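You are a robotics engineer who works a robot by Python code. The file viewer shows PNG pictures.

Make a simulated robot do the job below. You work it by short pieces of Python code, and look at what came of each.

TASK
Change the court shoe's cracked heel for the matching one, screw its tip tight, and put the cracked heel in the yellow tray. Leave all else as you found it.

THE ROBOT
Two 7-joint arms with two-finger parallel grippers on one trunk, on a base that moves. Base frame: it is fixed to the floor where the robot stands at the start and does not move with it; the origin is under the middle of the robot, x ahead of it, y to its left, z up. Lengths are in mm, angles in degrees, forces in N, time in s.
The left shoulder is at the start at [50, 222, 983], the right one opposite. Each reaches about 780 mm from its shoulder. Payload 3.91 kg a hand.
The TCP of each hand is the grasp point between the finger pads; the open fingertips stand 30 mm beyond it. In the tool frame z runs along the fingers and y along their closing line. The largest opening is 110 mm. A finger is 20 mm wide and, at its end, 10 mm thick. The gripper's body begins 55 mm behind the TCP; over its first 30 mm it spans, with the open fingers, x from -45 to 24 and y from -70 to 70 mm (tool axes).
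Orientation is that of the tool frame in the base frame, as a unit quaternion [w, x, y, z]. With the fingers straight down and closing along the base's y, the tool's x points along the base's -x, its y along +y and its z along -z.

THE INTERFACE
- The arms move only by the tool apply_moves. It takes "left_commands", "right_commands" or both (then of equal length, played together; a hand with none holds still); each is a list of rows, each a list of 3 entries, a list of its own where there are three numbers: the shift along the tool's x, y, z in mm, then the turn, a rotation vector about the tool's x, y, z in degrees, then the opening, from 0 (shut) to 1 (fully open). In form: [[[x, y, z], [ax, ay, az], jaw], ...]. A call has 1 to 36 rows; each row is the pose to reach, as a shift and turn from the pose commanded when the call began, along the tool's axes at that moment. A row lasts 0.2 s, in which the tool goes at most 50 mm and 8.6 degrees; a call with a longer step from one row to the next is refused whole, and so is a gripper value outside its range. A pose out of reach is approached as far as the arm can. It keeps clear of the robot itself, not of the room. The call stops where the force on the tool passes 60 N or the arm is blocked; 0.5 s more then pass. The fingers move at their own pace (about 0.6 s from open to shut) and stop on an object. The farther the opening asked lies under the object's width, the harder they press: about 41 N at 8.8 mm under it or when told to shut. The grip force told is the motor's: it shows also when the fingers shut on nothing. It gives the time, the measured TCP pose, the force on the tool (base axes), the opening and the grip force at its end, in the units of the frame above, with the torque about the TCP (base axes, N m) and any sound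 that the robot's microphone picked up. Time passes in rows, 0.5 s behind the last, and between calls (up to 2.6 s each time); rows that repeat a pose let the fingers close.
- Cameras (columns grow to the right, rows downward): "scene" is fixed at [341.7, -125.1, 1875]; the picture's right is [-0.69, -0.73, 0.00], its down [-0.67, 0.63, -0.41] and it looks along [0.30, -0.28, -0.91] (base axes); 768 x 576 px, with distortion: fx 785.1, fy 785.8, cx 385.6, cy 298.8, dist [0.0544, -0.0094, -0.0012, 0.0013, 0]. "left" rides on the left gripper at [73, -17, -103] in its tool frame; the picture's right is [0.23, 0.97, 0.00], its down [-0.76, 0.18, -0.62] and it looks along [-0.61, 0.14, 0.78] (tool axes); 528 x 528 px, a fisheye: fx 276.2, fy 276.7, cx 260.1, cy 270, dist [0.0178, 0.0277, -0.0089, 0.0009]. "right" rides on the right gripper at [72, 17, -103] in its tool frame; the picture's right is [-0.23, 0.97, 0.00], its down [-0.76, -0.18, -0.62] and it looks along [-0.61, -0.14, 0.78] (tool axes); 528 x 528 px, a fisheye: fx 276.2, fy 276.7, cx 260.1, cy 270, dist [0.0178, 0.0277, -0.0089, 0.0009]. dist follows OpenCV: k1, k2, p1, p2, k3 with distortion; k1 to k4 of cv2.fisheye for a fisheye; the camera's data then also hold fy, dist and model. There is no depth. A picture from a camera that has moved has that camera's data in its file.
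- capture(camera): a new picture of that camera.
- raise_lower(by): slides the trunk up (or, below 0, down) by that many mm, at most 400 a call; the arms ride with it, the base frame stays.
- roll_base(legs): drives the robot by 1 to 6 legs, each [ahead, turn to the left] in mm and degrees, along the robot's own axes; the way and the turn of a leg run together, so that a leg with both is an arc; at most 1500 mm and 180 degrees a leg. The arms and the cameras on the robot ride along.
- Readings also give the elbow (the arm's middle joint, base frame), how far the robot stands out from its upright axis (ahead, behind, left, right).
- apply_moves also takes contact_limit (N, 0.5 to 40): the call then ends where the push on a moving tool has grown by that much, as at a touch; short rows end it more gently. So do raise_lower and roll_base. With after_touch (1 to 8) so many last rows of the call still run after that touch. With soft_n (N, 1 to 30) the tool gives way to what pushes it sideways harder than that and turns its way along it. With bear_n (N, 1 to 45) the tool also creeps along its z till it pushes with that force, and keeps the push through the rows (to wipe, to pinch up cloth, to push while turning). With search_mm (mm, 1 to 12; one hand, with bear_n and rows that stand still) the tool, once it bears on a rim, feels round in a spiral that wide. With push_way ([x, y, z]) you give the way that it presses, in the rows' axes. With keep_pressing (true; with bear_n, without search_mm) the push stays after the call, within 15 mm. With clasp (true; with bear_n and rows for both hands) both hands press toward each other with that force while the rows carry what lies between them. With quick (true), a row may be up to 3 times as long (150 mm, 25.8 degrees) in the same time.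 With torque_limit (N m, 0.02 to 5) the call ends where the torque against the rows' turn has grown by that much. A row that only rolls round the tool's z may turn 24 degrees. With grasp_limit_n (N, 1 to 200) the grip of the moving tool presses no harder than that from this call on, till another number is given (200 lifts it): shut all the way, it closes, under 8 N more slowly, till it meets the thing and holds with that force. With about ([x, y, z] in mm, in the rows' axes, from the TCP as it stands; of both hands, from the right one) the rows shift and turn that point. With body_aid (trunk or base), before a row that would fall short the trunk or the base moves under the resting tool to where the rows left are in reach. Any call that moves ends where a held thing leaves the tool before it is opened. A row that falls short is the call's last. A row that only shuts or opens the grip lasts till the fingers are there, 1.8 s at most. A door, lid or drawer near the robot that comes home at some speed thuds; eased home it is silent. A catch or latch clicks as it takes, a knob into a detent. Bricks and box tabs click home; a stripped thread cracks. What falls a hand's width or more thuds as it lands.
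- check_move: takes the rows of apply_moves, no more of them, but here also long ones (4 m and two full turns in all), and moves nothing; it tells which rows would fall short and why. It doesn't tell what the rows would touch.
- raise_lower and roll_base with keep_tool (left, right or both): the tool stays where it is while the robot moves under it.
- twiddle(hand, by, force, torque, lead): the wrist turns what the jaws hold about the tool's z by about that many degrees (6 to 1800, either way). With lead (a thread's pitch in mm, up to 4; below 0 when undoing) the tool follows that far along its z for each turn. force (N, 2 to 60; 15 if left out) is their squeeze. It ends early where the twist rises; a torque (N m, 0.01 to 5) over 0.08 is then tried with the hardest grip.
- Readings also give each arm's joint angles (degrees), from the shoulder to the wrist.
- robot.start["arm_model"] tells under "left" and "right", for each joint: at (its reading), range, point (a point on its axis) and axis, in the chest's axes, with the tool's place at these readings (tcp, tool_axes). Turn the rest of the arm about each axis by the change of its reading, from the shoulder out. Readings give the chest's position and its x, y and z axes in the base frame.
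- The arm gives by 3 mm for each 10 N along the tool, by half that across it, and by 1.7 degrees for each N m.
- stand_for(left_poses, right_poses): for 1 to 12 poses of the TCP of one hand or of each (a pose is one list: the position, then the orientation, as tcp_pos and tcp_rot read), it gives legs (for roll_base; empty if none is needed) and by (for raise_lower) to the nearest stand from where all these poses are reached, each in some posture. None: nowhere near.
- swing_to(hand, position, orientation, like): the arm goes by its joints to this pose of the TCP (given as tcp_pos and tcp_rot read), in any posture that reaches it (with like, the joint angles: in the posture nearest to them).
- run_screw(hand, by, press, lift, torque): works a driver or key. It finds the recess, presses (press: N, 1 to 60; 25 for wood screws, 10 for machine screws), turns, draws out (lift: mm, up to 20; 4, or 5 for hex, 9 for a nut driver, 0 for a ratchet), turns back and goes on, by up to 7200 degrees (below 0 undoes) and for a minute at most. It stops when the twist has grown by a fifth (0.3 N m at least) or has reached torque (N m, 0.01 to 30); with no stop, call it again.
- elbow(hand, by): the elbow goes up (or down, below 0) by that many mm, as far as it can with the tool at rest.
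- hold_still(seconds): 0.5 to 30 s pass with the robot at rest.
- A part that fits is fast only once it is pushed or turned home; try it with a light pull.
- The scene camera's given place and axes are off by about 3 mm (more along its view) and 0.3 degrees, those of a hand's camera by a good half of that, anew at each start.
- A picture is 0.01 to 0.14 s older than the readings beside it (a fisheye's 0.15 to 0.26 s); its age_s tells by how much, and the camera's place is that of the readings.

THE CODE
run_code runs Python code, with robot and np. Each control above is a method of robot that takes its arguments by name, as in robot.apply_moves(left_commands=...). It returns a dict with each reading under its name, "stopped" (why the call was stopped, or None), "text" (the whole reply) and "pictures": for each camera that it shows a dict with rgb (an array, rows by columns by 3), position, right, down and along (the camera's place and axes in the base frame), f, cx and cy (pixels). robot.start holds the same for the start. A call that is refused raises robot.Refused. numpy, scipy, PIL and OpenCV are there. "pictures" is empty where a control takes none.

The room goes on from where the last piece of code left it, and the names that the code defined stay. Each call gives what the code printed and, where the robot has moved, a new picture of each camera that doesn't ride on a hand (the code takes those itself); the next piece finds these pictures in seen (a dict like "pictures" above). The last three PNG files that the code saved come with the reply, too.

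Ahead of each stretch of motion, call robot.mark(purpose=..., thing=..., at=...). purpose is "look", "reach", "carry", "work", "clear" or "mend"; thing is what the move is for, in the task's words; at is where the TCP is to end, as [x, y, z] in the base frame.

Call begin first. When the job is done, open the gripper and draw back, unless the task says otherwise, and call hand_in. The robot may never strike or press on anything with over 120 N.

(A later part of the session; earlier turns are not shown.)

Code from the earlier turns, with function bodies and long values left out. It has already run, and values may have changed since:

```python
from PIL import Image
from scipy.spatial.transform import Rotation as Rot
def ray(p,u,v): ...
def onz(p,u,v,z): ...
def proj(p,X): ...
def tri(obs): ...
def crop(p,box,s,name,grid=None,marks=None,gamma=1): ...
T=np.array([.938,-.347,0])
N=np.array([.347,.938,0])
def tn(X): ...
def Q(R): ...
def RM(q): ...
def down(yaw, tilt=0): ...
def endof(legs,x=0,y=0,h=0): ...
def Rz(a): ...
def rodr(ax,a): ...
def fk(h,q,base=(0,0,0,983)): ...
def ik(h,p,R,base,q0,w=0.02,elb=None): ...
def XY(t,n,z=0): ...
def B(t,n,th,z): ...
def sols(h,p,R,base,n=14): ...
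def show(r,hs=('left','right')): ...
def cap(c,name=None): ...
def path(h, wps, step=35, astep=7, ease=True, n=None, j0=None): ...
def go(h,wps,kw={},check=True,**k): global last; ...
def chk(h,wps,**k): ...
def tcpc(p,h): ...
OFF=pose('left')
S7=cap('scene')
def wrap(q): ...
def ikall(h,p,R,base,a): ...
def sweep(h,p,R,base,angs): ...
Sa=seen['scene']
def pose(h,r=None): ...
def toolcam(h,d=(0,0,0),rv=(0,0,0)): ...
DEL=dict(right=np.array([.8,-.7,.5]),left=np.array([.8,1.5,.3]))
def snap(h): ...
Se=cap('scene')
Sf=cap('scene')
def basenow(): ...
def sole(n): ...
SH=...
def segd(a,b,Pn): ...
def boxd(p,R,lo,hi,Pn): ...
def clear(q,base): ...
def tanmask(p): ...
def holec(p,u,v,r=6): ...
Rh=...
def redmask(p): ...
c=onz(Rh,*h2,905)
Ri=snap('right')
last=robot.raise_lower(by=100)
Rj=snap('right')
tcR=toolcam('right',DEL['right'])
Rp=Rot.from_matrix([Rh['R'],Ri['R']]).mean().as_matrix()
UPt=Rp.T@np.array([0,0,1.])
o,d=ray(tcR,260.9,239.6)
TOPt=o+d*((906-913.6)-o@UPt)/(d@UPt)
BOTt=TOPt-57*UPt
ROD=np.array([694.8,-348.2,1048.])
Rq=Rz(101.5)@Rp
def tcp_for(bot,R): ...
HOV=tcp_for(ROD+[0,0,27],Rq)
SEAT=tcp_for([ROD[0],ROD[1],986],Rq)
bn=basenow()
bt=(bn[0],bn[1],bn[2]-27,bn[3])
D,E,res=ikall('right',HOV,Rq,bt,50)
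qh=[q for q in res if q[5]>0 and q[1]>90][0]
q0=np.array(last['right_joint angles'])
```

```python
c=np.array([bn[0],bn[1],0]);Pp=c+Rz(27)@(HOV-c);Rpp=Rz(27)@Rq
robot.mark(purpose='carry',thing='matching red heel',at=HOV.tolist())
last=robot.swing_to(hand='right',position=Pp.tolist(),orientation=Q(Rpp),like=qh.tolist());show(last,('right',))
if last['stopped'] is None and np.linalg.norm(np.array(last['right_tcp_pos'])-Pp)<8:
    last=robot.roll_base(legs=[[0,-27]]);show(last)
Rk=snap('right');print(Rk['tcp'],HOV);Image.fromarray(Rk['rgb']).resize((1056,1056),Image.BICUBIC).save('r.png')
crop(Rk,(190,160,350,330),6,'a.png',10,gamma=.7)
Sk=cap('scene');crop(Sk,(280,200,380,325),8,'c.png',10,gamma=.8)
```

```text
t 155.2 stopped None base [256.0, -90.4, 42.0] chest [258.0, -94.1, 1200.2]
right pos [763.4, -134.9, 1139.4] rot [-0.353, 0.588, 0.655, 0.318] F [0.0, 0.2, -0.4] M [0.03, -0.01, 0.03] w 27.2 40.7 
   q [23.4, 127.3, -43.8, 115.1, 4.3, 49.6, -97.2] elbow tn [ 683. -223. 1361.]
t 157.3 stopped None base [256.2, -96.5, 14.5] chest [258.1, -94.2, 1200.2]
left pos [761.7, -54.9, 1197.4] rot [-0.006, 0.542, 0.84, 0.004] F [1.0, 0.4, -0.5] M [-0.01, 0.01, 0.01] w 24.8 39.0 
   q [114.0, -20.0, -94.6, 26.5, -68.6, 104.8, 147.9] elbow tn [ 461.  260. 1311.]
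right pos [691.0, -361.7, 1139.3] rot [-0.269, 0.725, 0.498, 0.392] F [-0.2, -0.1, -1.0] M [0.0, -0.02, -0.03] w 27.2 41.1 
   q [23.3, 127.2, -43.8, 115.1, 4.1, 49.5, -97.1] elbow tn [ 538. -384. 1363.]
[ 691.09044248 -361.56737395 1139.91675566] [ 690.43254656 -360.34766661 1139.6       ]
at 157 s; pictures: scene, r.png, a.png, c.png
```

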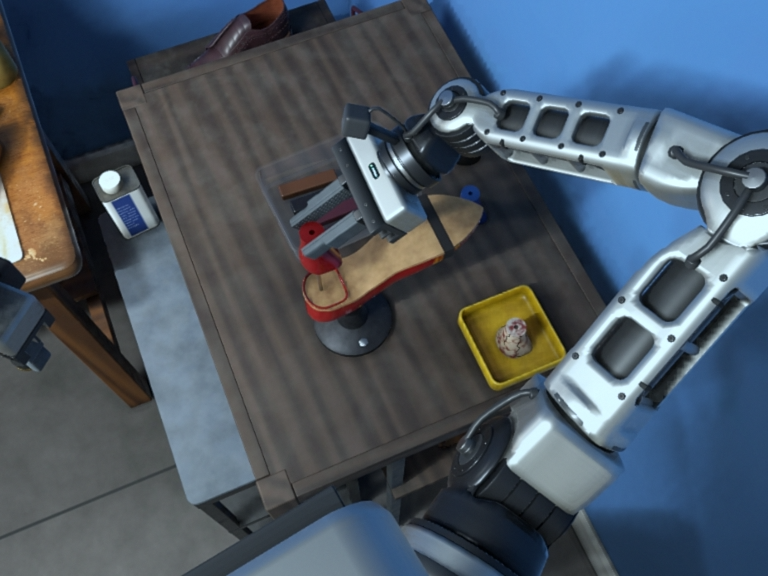

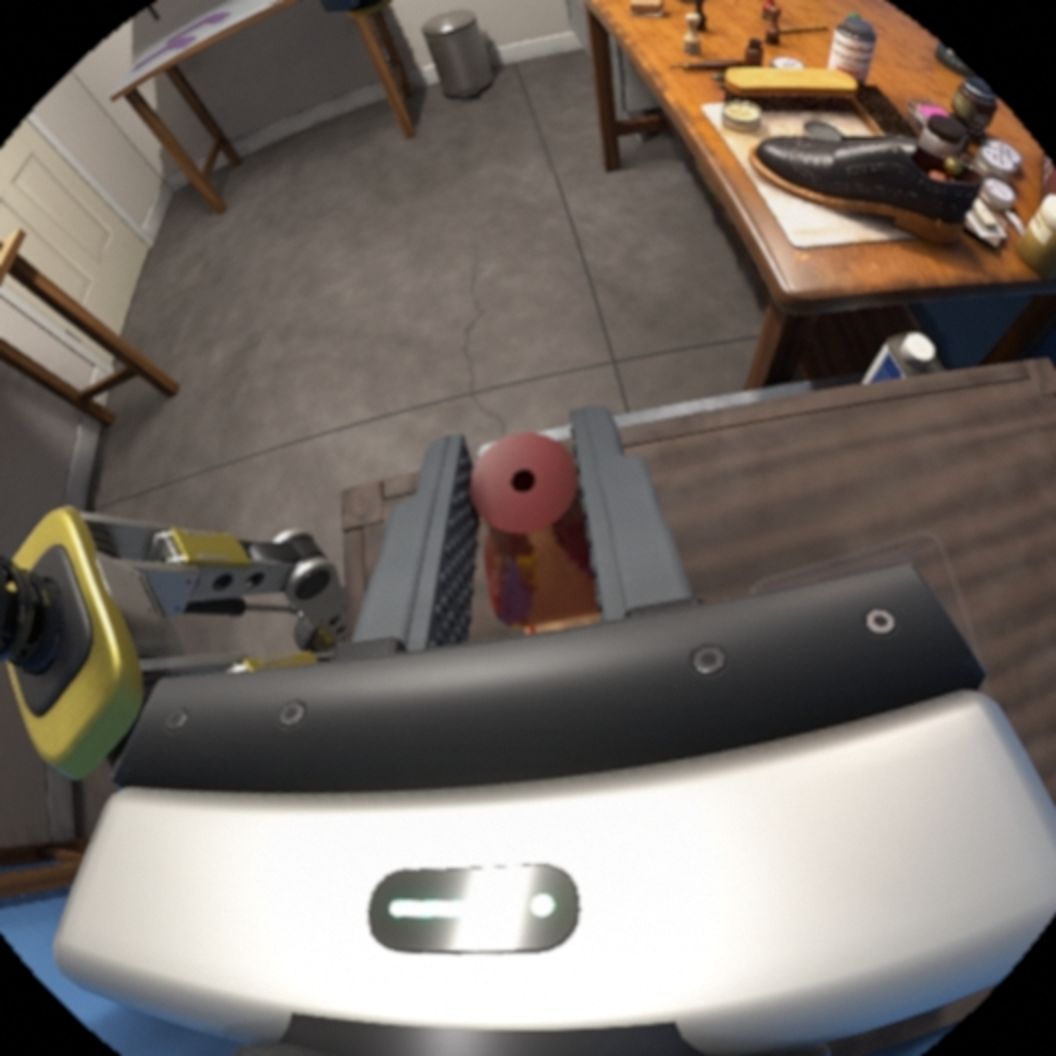

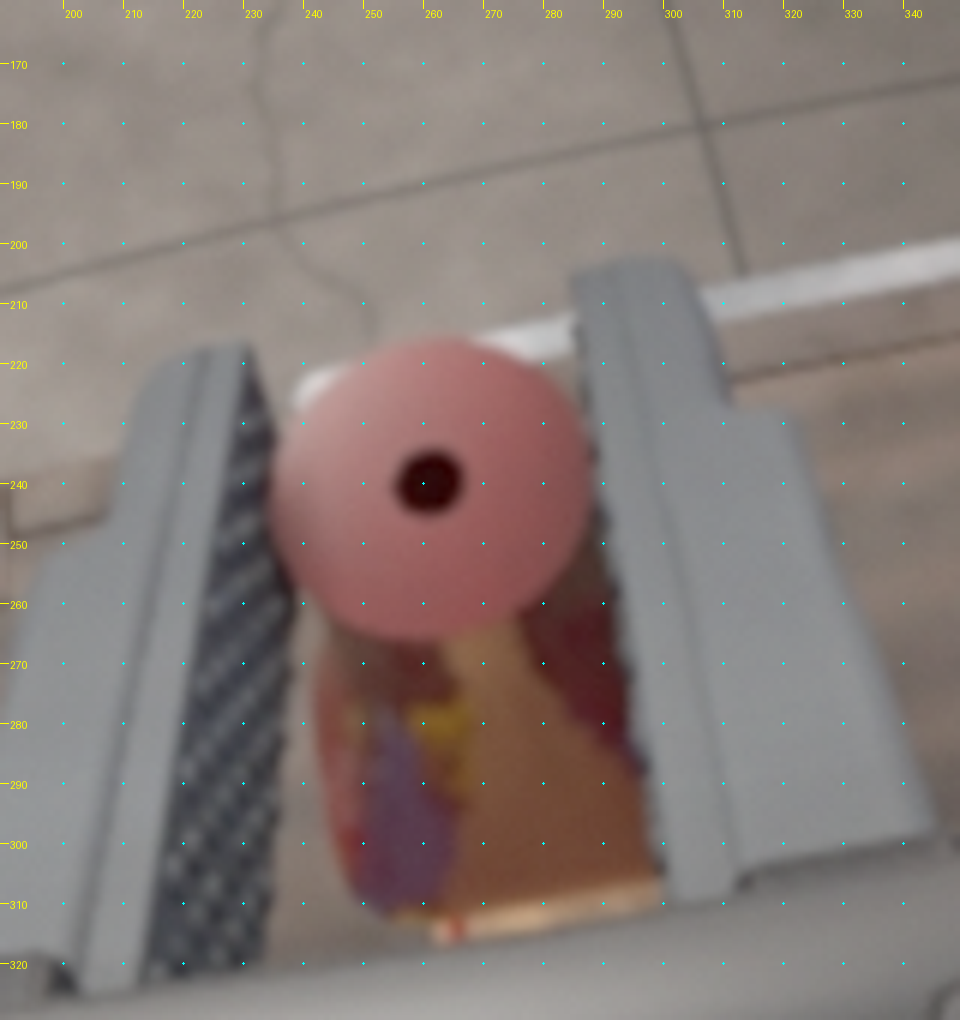

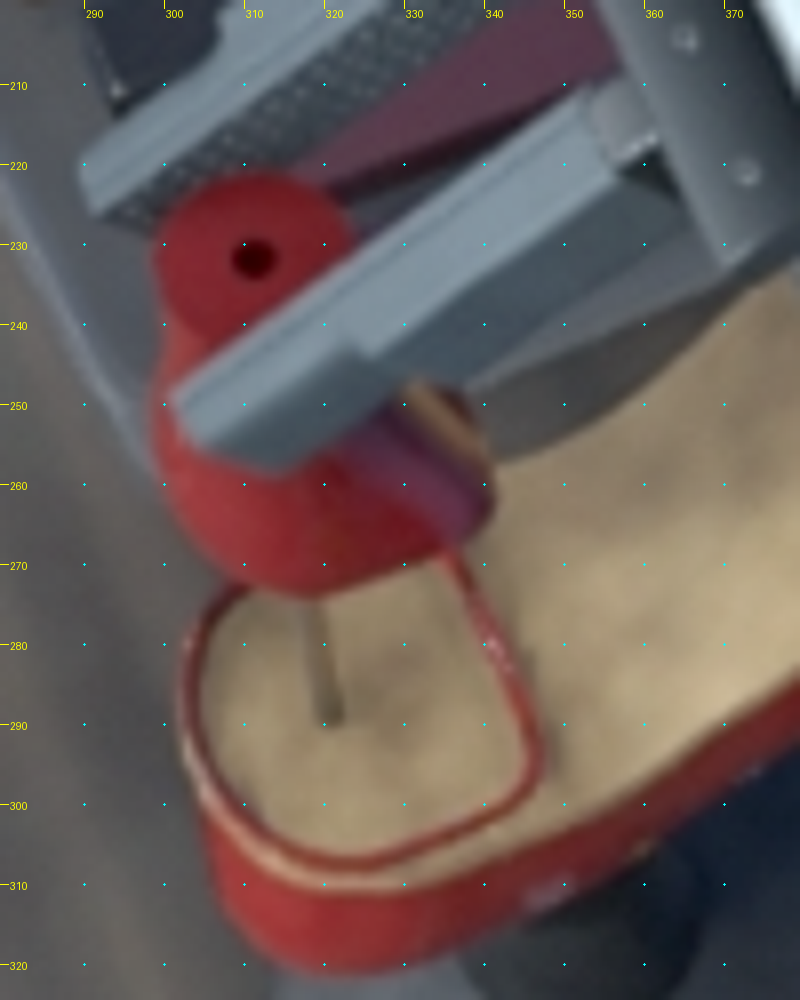

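```python
hs=holec(Sk,311,232,5);print(hs)
RS=onz(Sa,317,268.3,1043);print(RS,onz(Sf,320.7,288.5,986))
for z in (1130,1132,1134): X=onz(Sk,*hs,z);print(z,(X-RS)@T,(X-RS)@N)
# seat rim from the bare-seat scene picture
rim=[(303,286),(304,279),(307.5,274),(313,270),(322,267),(328,265.7),(332,266),(335.5,269),(338.5,274.5),(341,280),(344.5,287),(346.3,292),(345.7,297),(342,301),(335,304),(328,306.5),(322,307.3),(315,305.5),(309,301),(305,294)]
RIM=np.array([onz(Sf,u,v,989) for u,v in rim]);rel=RIM-np.array([RS[0],RS[1],0]);print(np.c_[rel@T,rel@N].round(1).tolist())
X=onz(Rk,265.5,314.3,989);print('rim seen',(X-ROD)@T,(X-ROD)@N)
bot=Rk['tcp']+Rk['R']@BOTt;print('bot',bot,(bot-ROD)@T,(bot-ROD)@N,Rk['R']@UPt)
RIMW=rel+np.array([ROD[0],ROD[1],0])
crop(Rk,(230,260,330,330),10,'a.png',10,gamma=.7,marks=proj(Rk,RIMW))
# rim lifted to the heel's base, for comparing outlines
crop(Sk,(285,215,355,315),10,'b.png',10,gamma=.8,marks=np.vstack([proj(Sk,RIM+[0,0,1075-989]),proj(Sk,[[RS[0],RS[1],1132]])]))
crop(Se,(285,215,355,315),10,'c.png',10,gamma=.8,marks=proj(Se,RIM+[0,0,1067-989]))
```

```text
(np.float64(311.328094302554), np.float64(231.89489194499018))
[ 695.25689166 -346.71292542 1043.        ] [ 695.25328248 -346.77807554  986.        ]
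1130 0.4678848739502622 -1.091356981666859
1132 -0.6301122653060213 -0.8597327142448524
1134 -1.7281094045623442 -0.6281084468227394
[[10.4, 19.3], [18.9, 14.7], [23.7, 8.3], [26.3, -0.1], [25.8, -12.0], [24.5, -19.6], [22.2, -24.1], [16.5, -26.6], [8.0, -27.2], [-0.3, -27.3], [-11.0, -27.8], [-18.2, -27.3], [-24.2, -24.1], [-27.4, -17.9], [-27.8, -8.4], [-27.6, 0.7], [-25.7, 7.9], [-20.1, 14.9], [-11.6, 19.6], [-0.8, 20.8]]
rim seen -23.65530000980232 -13.682318081232385
bot [ 695.45602364 -349.5348232  1075.29508842] 1.07853382323701 -1.0244239566906637 [8.53845613e-04 1.48306754e-03 9.99998536e-01]
at 157 s; pictures: a.png, b.png, c.png
```

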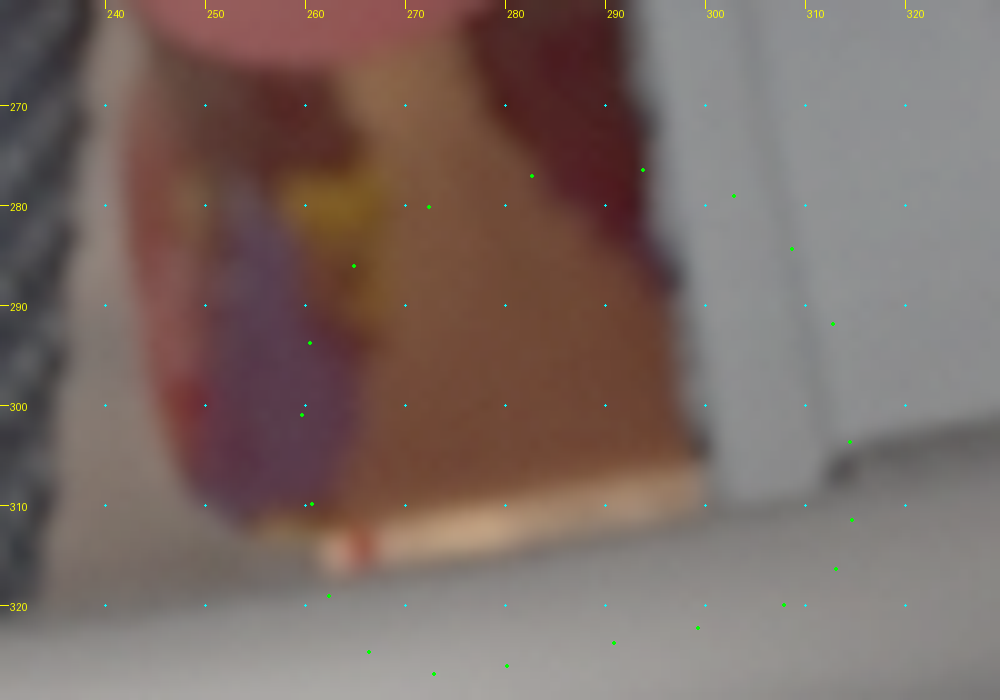

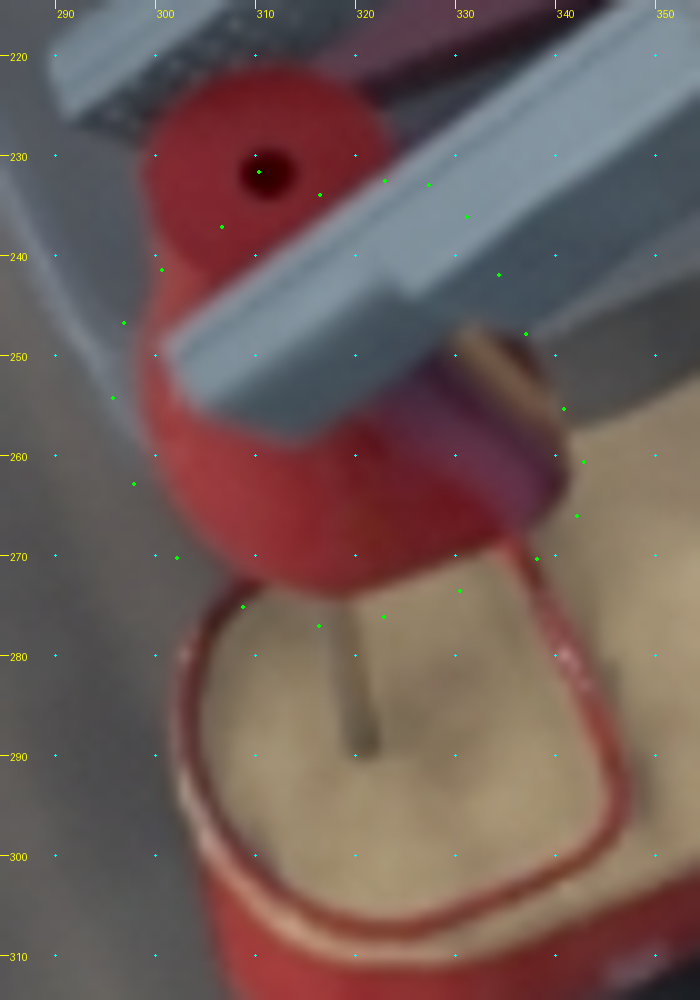

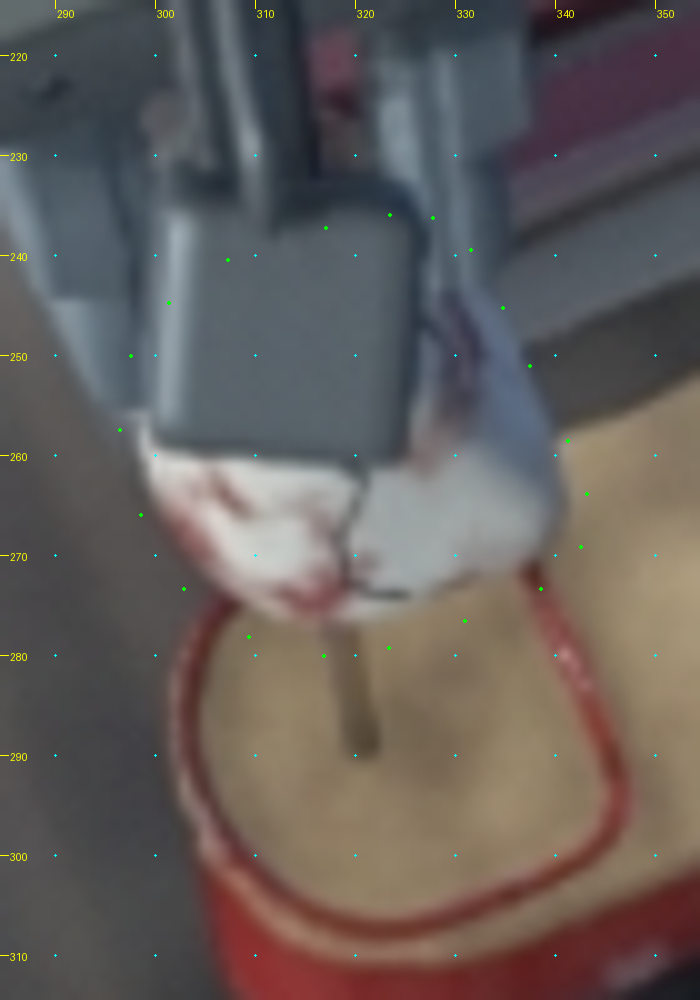

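```python
def shiftrows(h,ds,jaw=0,R=None):
    R=pose(h)[1] if R is None else R
    return [[(R.T@np.array(d,float)).round(2).tolist(),[0,0,0],jaw] for d in ds]
lat=1.4*T+1.0*N
robot.mark(purpose='work',thing='matching red heel',at=SEAT.tolist())
ds=[lat*min(1,z/10)+[0,0,-z] for z in (5,10,15,19,22,24,26,28,30,32,34,37)]
last=robot.apply_moves(right_commands=shiftrows('right',ds),contact_limit=2.5);show(last,('right',))
Rl=snap('right');print(Rl['tcp'],Rl['tcp']+Rl['R']@BOTt)
crop(Rl,(220,200,330,330),8,'a.png',10,gamma=.7,marks=proj(Rl,RIMW))
Sl=cap('scene');crop(Sl,(285,215,355,315),10,'b.png',10,gamma=.8)
```

```text
t 160.1 stopped None base [256.2, -96.5, 14.5] chest [258.1, -94.1, 1200.2]
right pos [691.6, -360.4, 1101.2] rot [-0.269, 0.725, 0.498, 0.392] F [-0.2, -0.1, -0.1] M [0.02, 0.05, -0.01] w 27.2 41.2 
   q [22.6, 122.4, -47.1, 115.4, 1.9, 45.6, -100.4] elbow tn [ 556. -391. 1343.]
[ 691.99719739 -360.8261682  1101.39979209] [ 696.37056393 -348.88042386 1036.7625481 ]
at 160 s; pictures: scene, a.png, b.png
```

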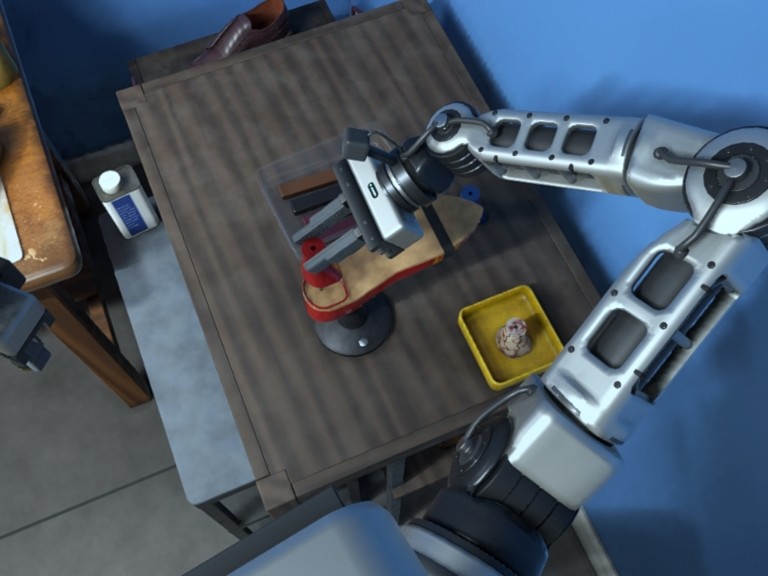

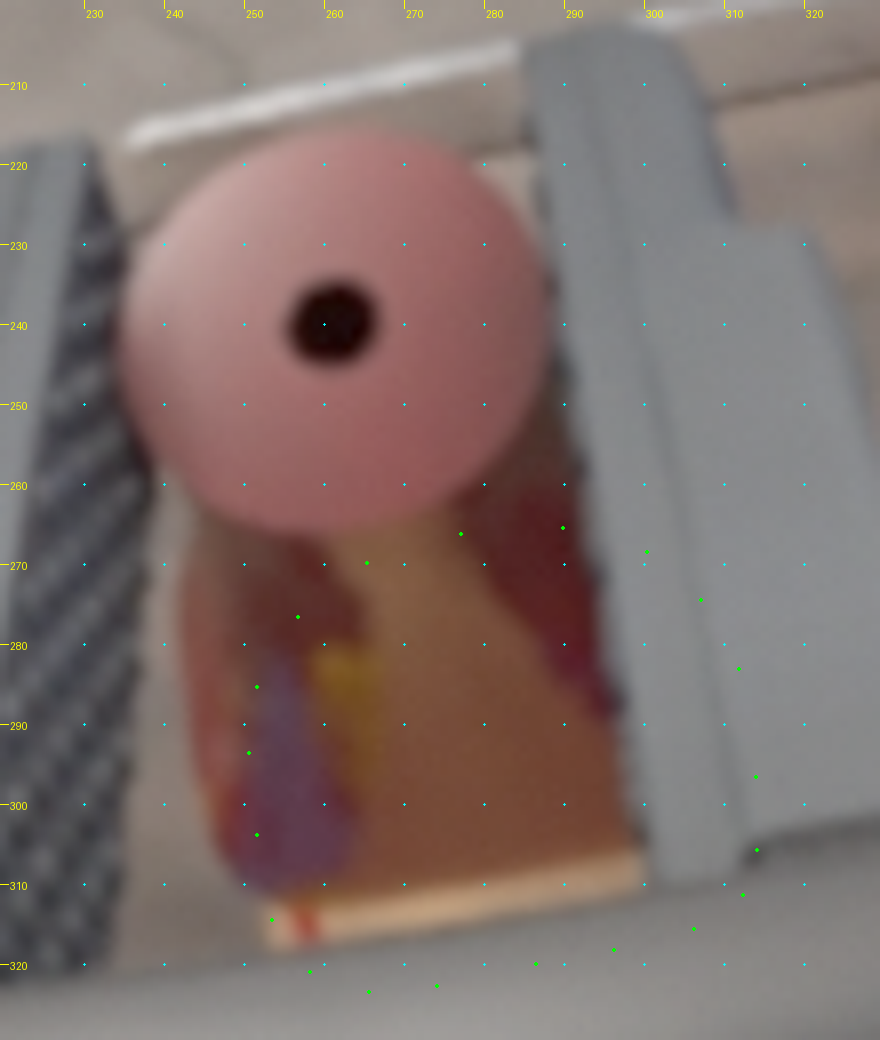

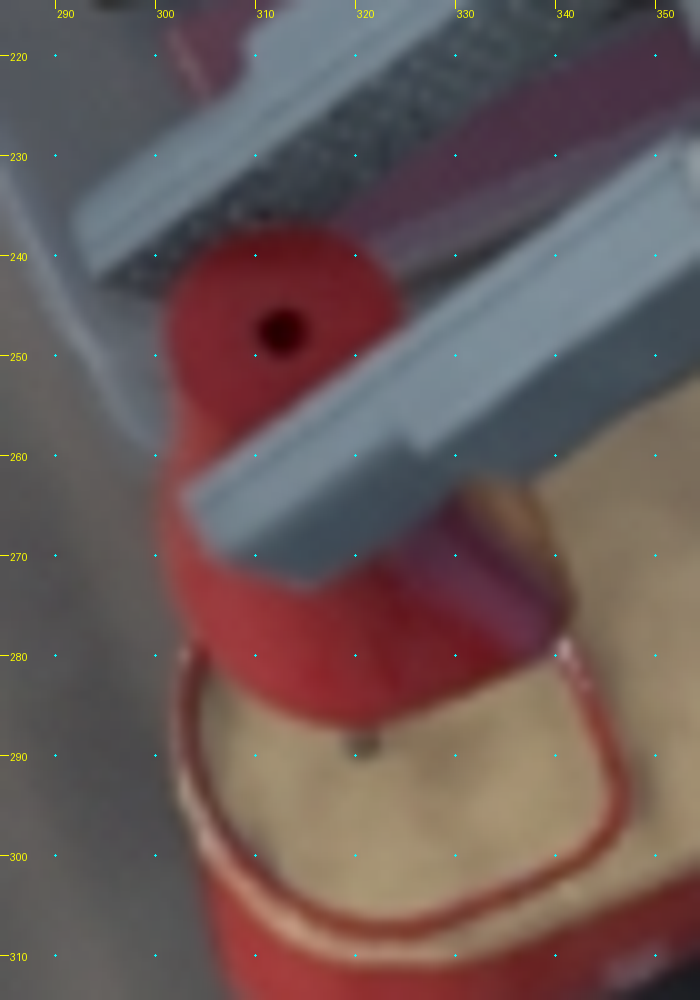

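```python
a,b=onz(Rl,264,312.3,1037),onz(Rl,298,306.3,1037);d=b-a;print('heel flat vs T',np.degrees(np.arctan2(d@N,d@T)))
ds=[np.array([0,0,-z]) for z in (5,10,15,20,25,30,35,40,43,46,48,50,52,54,56,58)]
last=robot.apply_moves(right_commands=shiftrows('right',ds),contact_limit=8);show(last,('right',));print(last['text'].split('chest axes')[1])
Rm=snap('right');print(Rm['tcp'],Rm['tcp']+Rm['R']@BOTt)
crop(Rm,(220,200,330,330),8,'a.png',10,gamma=.7)
Sm=cap('scene');crop(Sm,(290,245,360,325),12,'b.png',10,gamma=.8)
```

```text
heel flat vs T -0.07431868209750749
t 164.1 stopped stopped in row 16 (right hand): the force on the tool changed by as much as was asked; the commanded pose now lies on the row's line, as far along as the tool got base [256.2, -96.5, 14.5] chest [258.0, -93.9, 1200.1]
right pos [691.2, -361.1, 1048.3] rot [-0.269, 0.725, 0.498, 0.392] F [-0.6, 0.0, 0.3] M [0.05, 0.0, 0.0] w 27.2 41.5 
   q [22.0, 115.6, -52.3, 114.8, -0.5, 40.9, -105.5] elbow tn [ 574. -397. 1307.]
: [[0.9674, 0.2532, 0.0001], [-0.2532, 0.9674, -0.0001], [-0.0001, 0.0001, 1.0]]
stops so far: 1
stopped in row 16 (right hand): the force on the tool changed by as much as was asked; the commanded pose now lies on the row's line, as far along as the tool got
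[ 692.31200625 -360.60567014 1048.6503397 ] [ 696.65568138 -348.59585164  984.02296779]
at 164 s; pictures: scene, a.png, b.png
```

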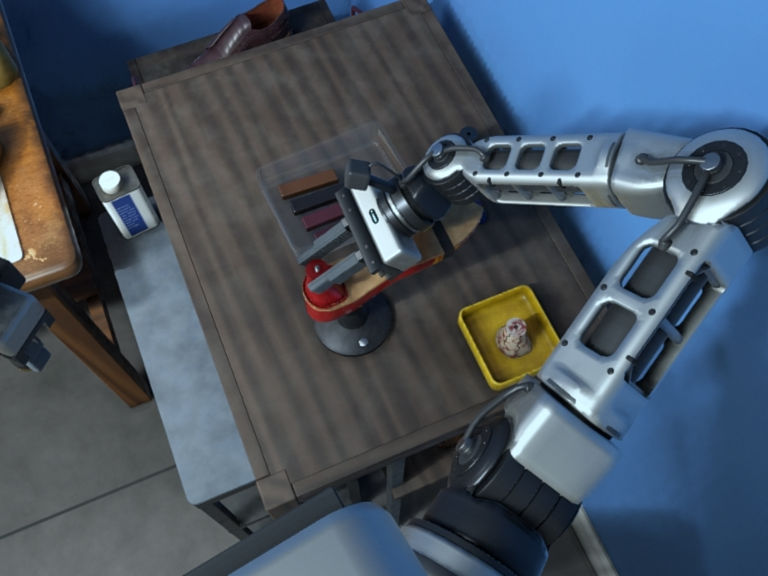

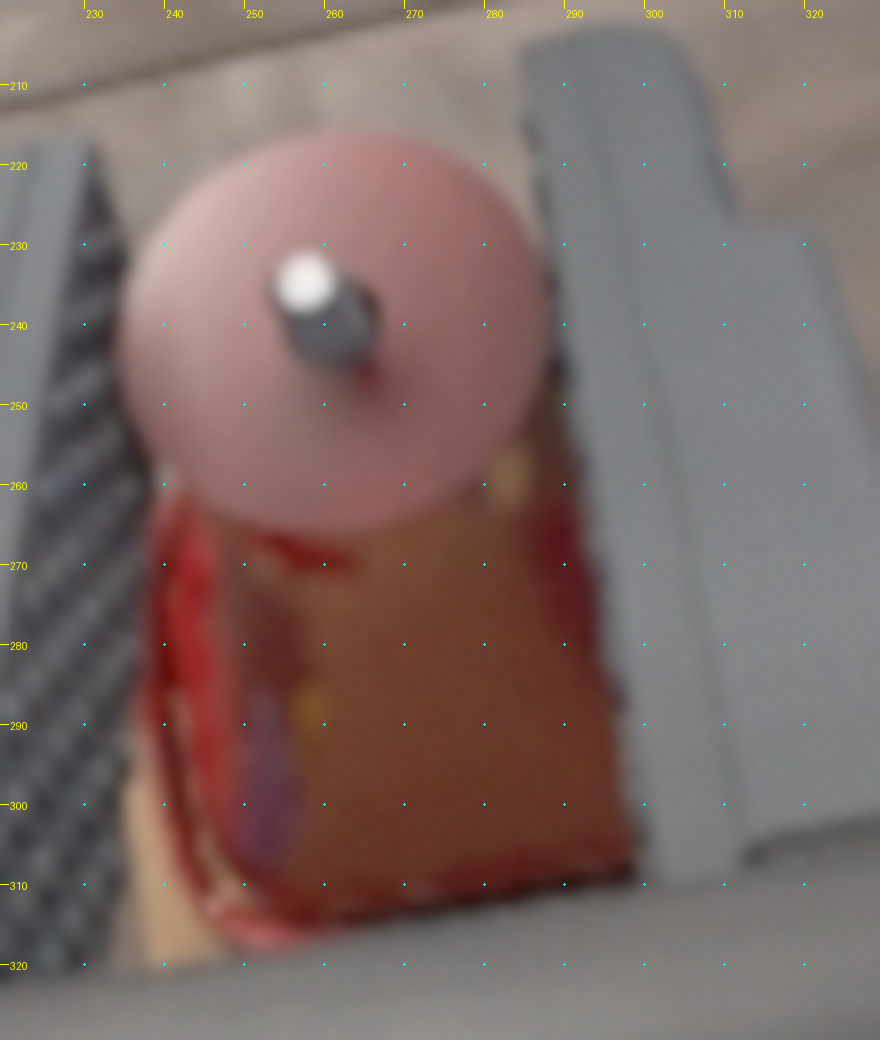

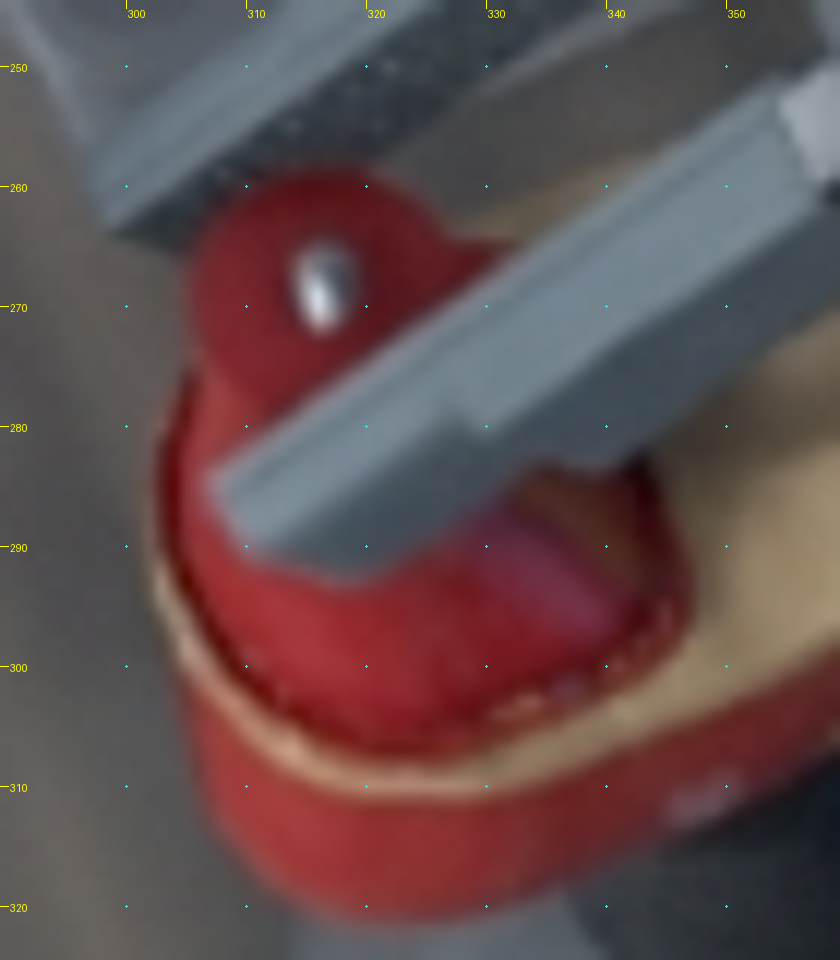

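```python
bn=basenow();b0=(bn[0],bn[1],-20.0,bn[3]);c=np.array([bn[0],bn[1],0]);dth=bn[2]+20
p,R=pose('right')
hd=Rz(-dth)@R[:,2];hd[2]=0;hd/=np.linalg.norm(hd)
P0=np.array([ROD[0],ROD[1],1150])-205*hd;R0_=Rz(-dth)@R
print(tn(P0))
for a in (10,20,30,40):
    D,E,res=ikall('right',P0,R0_,b0,a)
    for q in res:
        if q[5]>0: print(a,round(D),tn(E),q.round(),clear(q,b0),tn(fk('right',q,b0)[2][5]))
PK=c+Rz(dth)@(P0-c);print(tn(PK),tn(np.array(last['left_tcp_pos'])))
```

```text
[ 654. -253. 1150.]
30 292 [ 347. -389. 1446.] [  -0.  147.  -24.  128.   45.   39. -121.] {'upper': 385, 'fore': 227, 'body': 121, 'fing': 81, 'wall': 73} [ 563. -383. 1254.]
40 292 [ 330. -422. 1421.] [   4.  139.  -22.  128.   32.   34. -109.] {'upper': 385, 'fore': 227, 'body': 121, 'fing': 81, 'wall': 40} [ 563. -383. 1254.]
[ 732.    7. 1150.] [ 733.  213. 1197.]
at 164 s; pictures: none, as the robot has not moved
```

```python
P0=np.array([ROD[0],ROD[1],1160])-210*hd;PK=c+Rz(dth)@(P0-c);RK=R.copy()
D,E,res=ikall('right',P0,R0_,b0,33);qk=[q for q in res if q[5]>0][0];print(qk.round(),tn(E))
D,E,res=ikall('right',p+[0,0,60],R,bn,60);q1=[q for q in res if q[5]>0 and q[1]>90][0]
for s in np.linspace(0,1,6):
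    q=q1+(qk-q1)*s;print(tn(fk('right',q,bn)[0]),clear(q,bn))
robot.mark(purpose='clear',thing='matching red heel',at=PK.tolist())
rows=[[[0,0,0],[0,0,0],.4]]+shiftrows('right',[[0,0,12],[0,0,36],[0,0,60]],jaw=.45)
last=robot.apply_moves(right_commands=rows);show(last,('right',))
last=robot.swing_to(hand='right',position=PK.tolist(),orientation=Q(RK),like=qk.tolist());show(last);print(last['stands out'])
Sn=cap('scene');crop(Sn,(290,245,360,325),12,'b.png',10,gamma=.8)
```

```text
[   3.  146.  -25.  128.   40.   39. -116.] [ 333. -395. 1442.]
[ 775.  -98. 1109.] {'upper': 269, 'fore': 113, 'body': 72, 'fing': 36, 'wall': 61}
[ 769.  -85. 1130.] {'upper': 276, 'fore': 131, 'body': 96, 'fing': 61, 'wall': 74}
[ 762.  -68. 1147.] {'upper': 281, 'fore': 146, 'body': 104, 'fing': 83, 'wall': 91}
[ 754.  -47. 1158.] {'upper': 284, 'fore': 159, 'body': 106, 'fing': 104, 'wall': 114}
[ 744.  -23. 1162.] {'upper': 285, 'fore': 170, 'body': 106, 'fing': 120, 'wall': 140}
[ 732.    2. 1160.] {'upper': 286, 'fore': 177, 'body': 106, 'fing': 131, 'wall': 170}
t 165.6 stopped None base [256.2, -96.5, 14.5] chest [258.1, -93.9, 1200.2]
right pos [692.8, -359.5, 1108.8] rot [-0.267, 0.726, 0.498, 0.391] F [0.1, -0.8, 0.8] M [0.0, -0.01, -0.04] w 49.2 0.0 
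   q [23.8, 122.6, -46.5, 115.7, 0.6, 45.8, -98.0] elbow tn [ 552. -389. 1340.]
t 167.0 stopped None base [256.2, -96.6, 14.5] chest [258.1, -94.3, 1200.7]
left pos [761.6, -55.3, 1197.4] rot [-0.006, 0.542, 0.84, 0.004] F [0.5, -0.1, 0.0] M [0.02, 0.01, 0.01] w 24.8 39.5 
   q [113.9, -19.9, -94.7, 26.7, -68.6, 104.8, 148.0] elbow tn [ 463.  260. 1310.]
right pos [686.7, -252.3, 1160.0] rot [-0.268, 0.726, 0.498, 0.392] F [0.2, -0.6, -0.3] M [-0.03, -0.01, 0.02] w 49.2 0.0 
   q [5.1, 142.0, -24.2, 127.7, 34.0, 36.9, -110.5] elbow tn [ 549. -308. 1430.]
[557.0, 293.0, 293.0, 479.0]
at 167 s; pictures: scene, b.png
```

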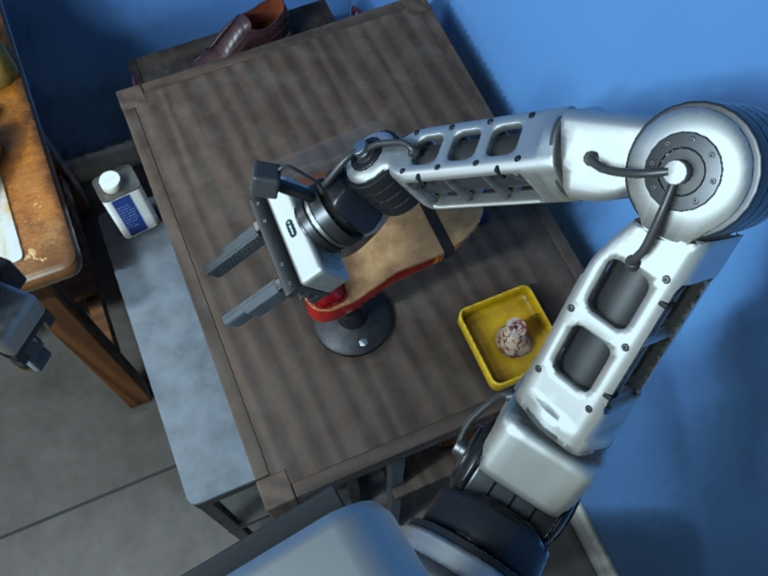

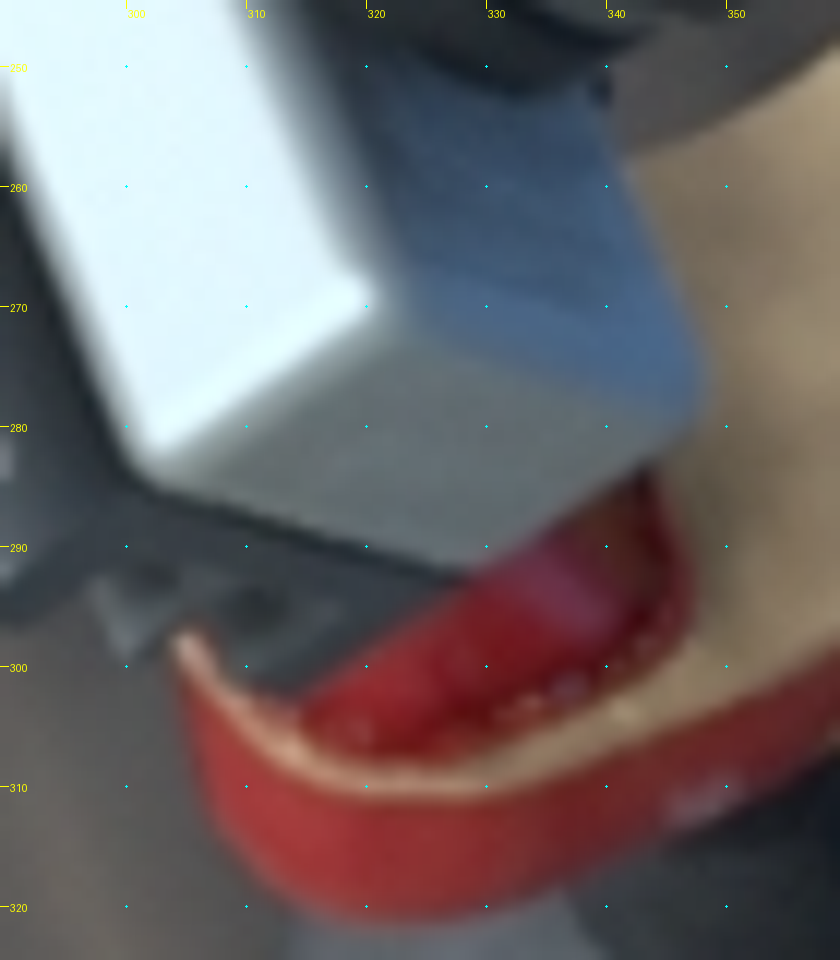

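```python
robot.mark(purpose='carry',thing='heel tip',at=[695,-349.5,1105])
last=robot.roll_base(legs=[[0,-34.3]]);show(last)
Rt=Rz(0)@down(-100.2)
print(Q(Rt),Q(OFF[1]))
if last['stopped'] is None:
    go('left',[([695,-349.8,1122],Rt,0)],step=30,j0=0)
L8=snap('left');print(L8['tcp']);R8=snap('right');Image.fromarray(R8['rgb']).resize((1056,1056),Image.BICUBIC).save('r.png')
crop(L8,(200,130,320,270),8,'a.png',10,gamma=.7)
S8=cap('scene');crop(S8,(280,220,360,320),10,'c.png',10,gamma=.7)
```

```text
t 169.2 stopped None base [259.5, -94.8, -20.3] chest [258.5, -93.8, 1200.7]
left pos [693.0, -351.2, 1198.2] rot [-0.003, 0.77, 0.639, 0.005] F [-0.6, 0.5, 0.2] M [0.02, -0.01, 0.0] w 24.8 39.0 
   q [113.9, -19.8, -94.6, 26.9, -68.6, 104.7, 148.2] elbow tn [ 577.  107. 1306.]
right pos [519.3, -469.7, 1160.0] rot [-0.138, 0.841, 0.257, 0.455] F [-0.5, -0.3, 0.1] M [-0.06, -0.03, 0.0] w 49.2 0.2 
   q [5.3, 141.9, -24.2, 127.8, 33.8, 36.8, -110.4] elbow tn [ 320. -411. 1430.]
[np.float64(0.0), np.float64(0.7671651518152995), np.float64(0.6414496315691579), np.float64(0.0)] [np.float64(-0.003999012365903373), np.float64(0.7668106211619719), np.float64(0.6418414847274915), np.float64(0.0049987654573792175)]
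t 170.4 stopped None base [259.4, -94.8, -20.3] chest [258.1, -93.9, 1200.7]
left pos [692.8, -350.2, 1124.6] rot [0.001, 0.767, 0.642, -0.002] F [0.3, 0.4, -0.8] M [-0.02, -0.02, 0.01] w 24.8 39.9 
   q [107.3, -12.1, -96.9, 44.5, -70.6, 94.5, 156.6] elbow tn [ 597.  142. 1285.]
["left joints allow a turn about the tool's z of: [330.0, -20.0]", 'stops so far: 1']
[ 693.08063377 -351.18512451 1124.16039049]
at 170 s; pictures: scene, r.png, a.png, c.png
```

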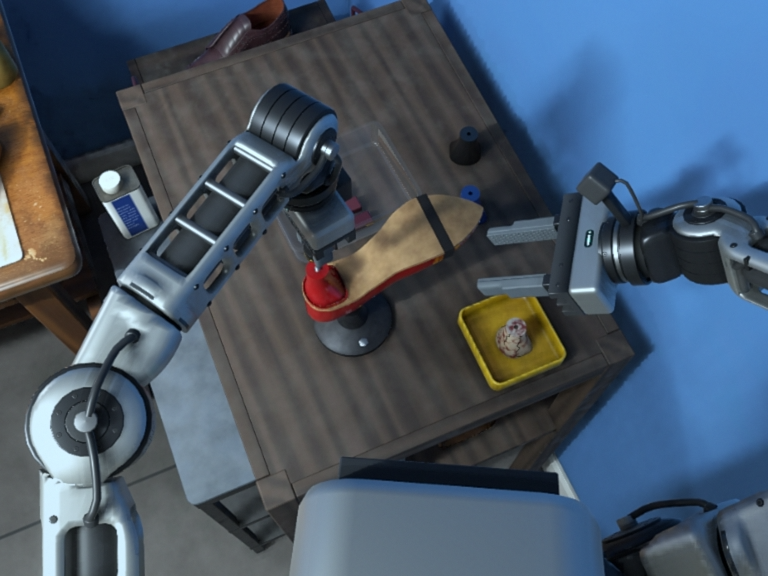

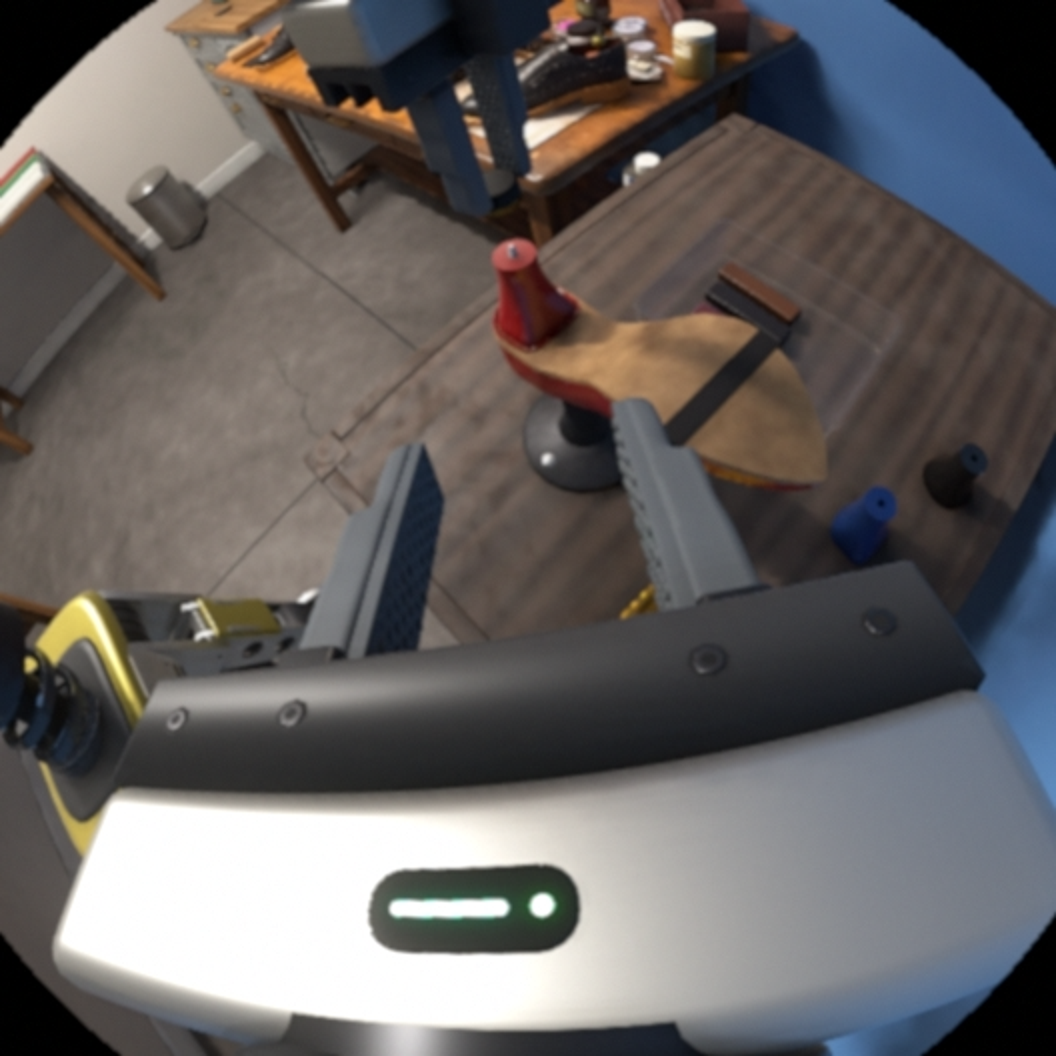

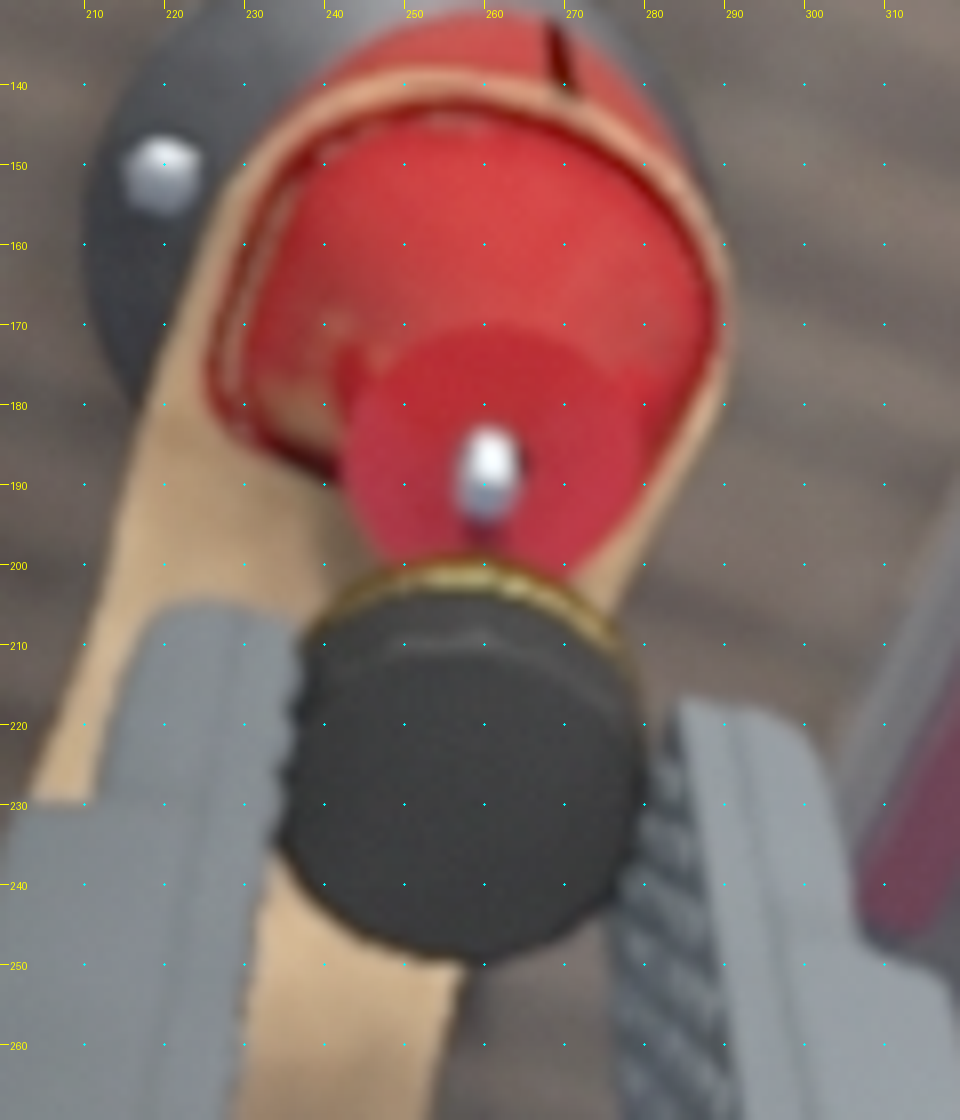

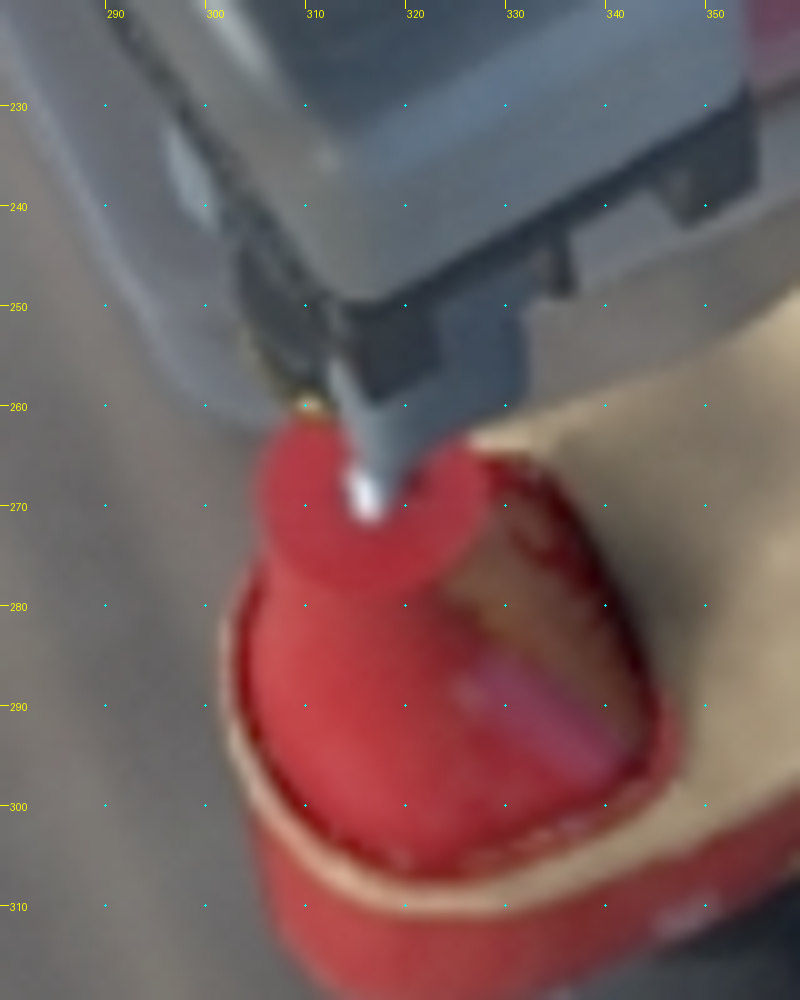

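```python
tcL=toolcam('left',DEL['left'])
def tz(u,v,z): return onz(tcL,u,v,z).round(2)
print('tip',[tz(257.3,229.3,z) for z in (23,24.5,26)])
print('rod L7',tz(258.5,195.1,79),'now',tz(260.6,186.6,81.2),tz(260.6,186.6,80))
print(Rot.from_matrix(L8['R']@Rt.T).as_rotvec(degrees=True))
print(tri([(L8,260.3,190.8),(R8,256.3,123.3)]),tri([(L8,261,187),(R8,257,127.3)]))
crop(R8,(215,60,295,180),9,'a.png',10,gamma=.6)
a=crop(S7,(296,225,340,280),12,'b.png',5,gamma=.7);b=crop(S8,(296,225,340,280),12,'b.png',5,gamma=.7)
im=Image.new('RGB',(a.width*2,a.height));im.paste(a,(0,0));im.paste(b,(a.width,0));im.save('b.png')
```

```text
tip [array([ 2.62, -0.29, 23.  ]), array([ 1.77, -0.11, 24.5 ]), array([ 0.92,  0.07, 26.  ])]
rod L7 [-1.56  1.04 79.  ] now [ 4.24  1.2  81.2 ] [ 4.7   1.09 80.  ]
[-0.31537391  0.04284212  0.00258142]
(array([ 695.7, -349.2, 1049.2]), [1.3, 1.3]) (array([ 696. , -348.9, 1042.3]), [0.9, 0.9])
at 170 s; pictures: a.png, b.png
```

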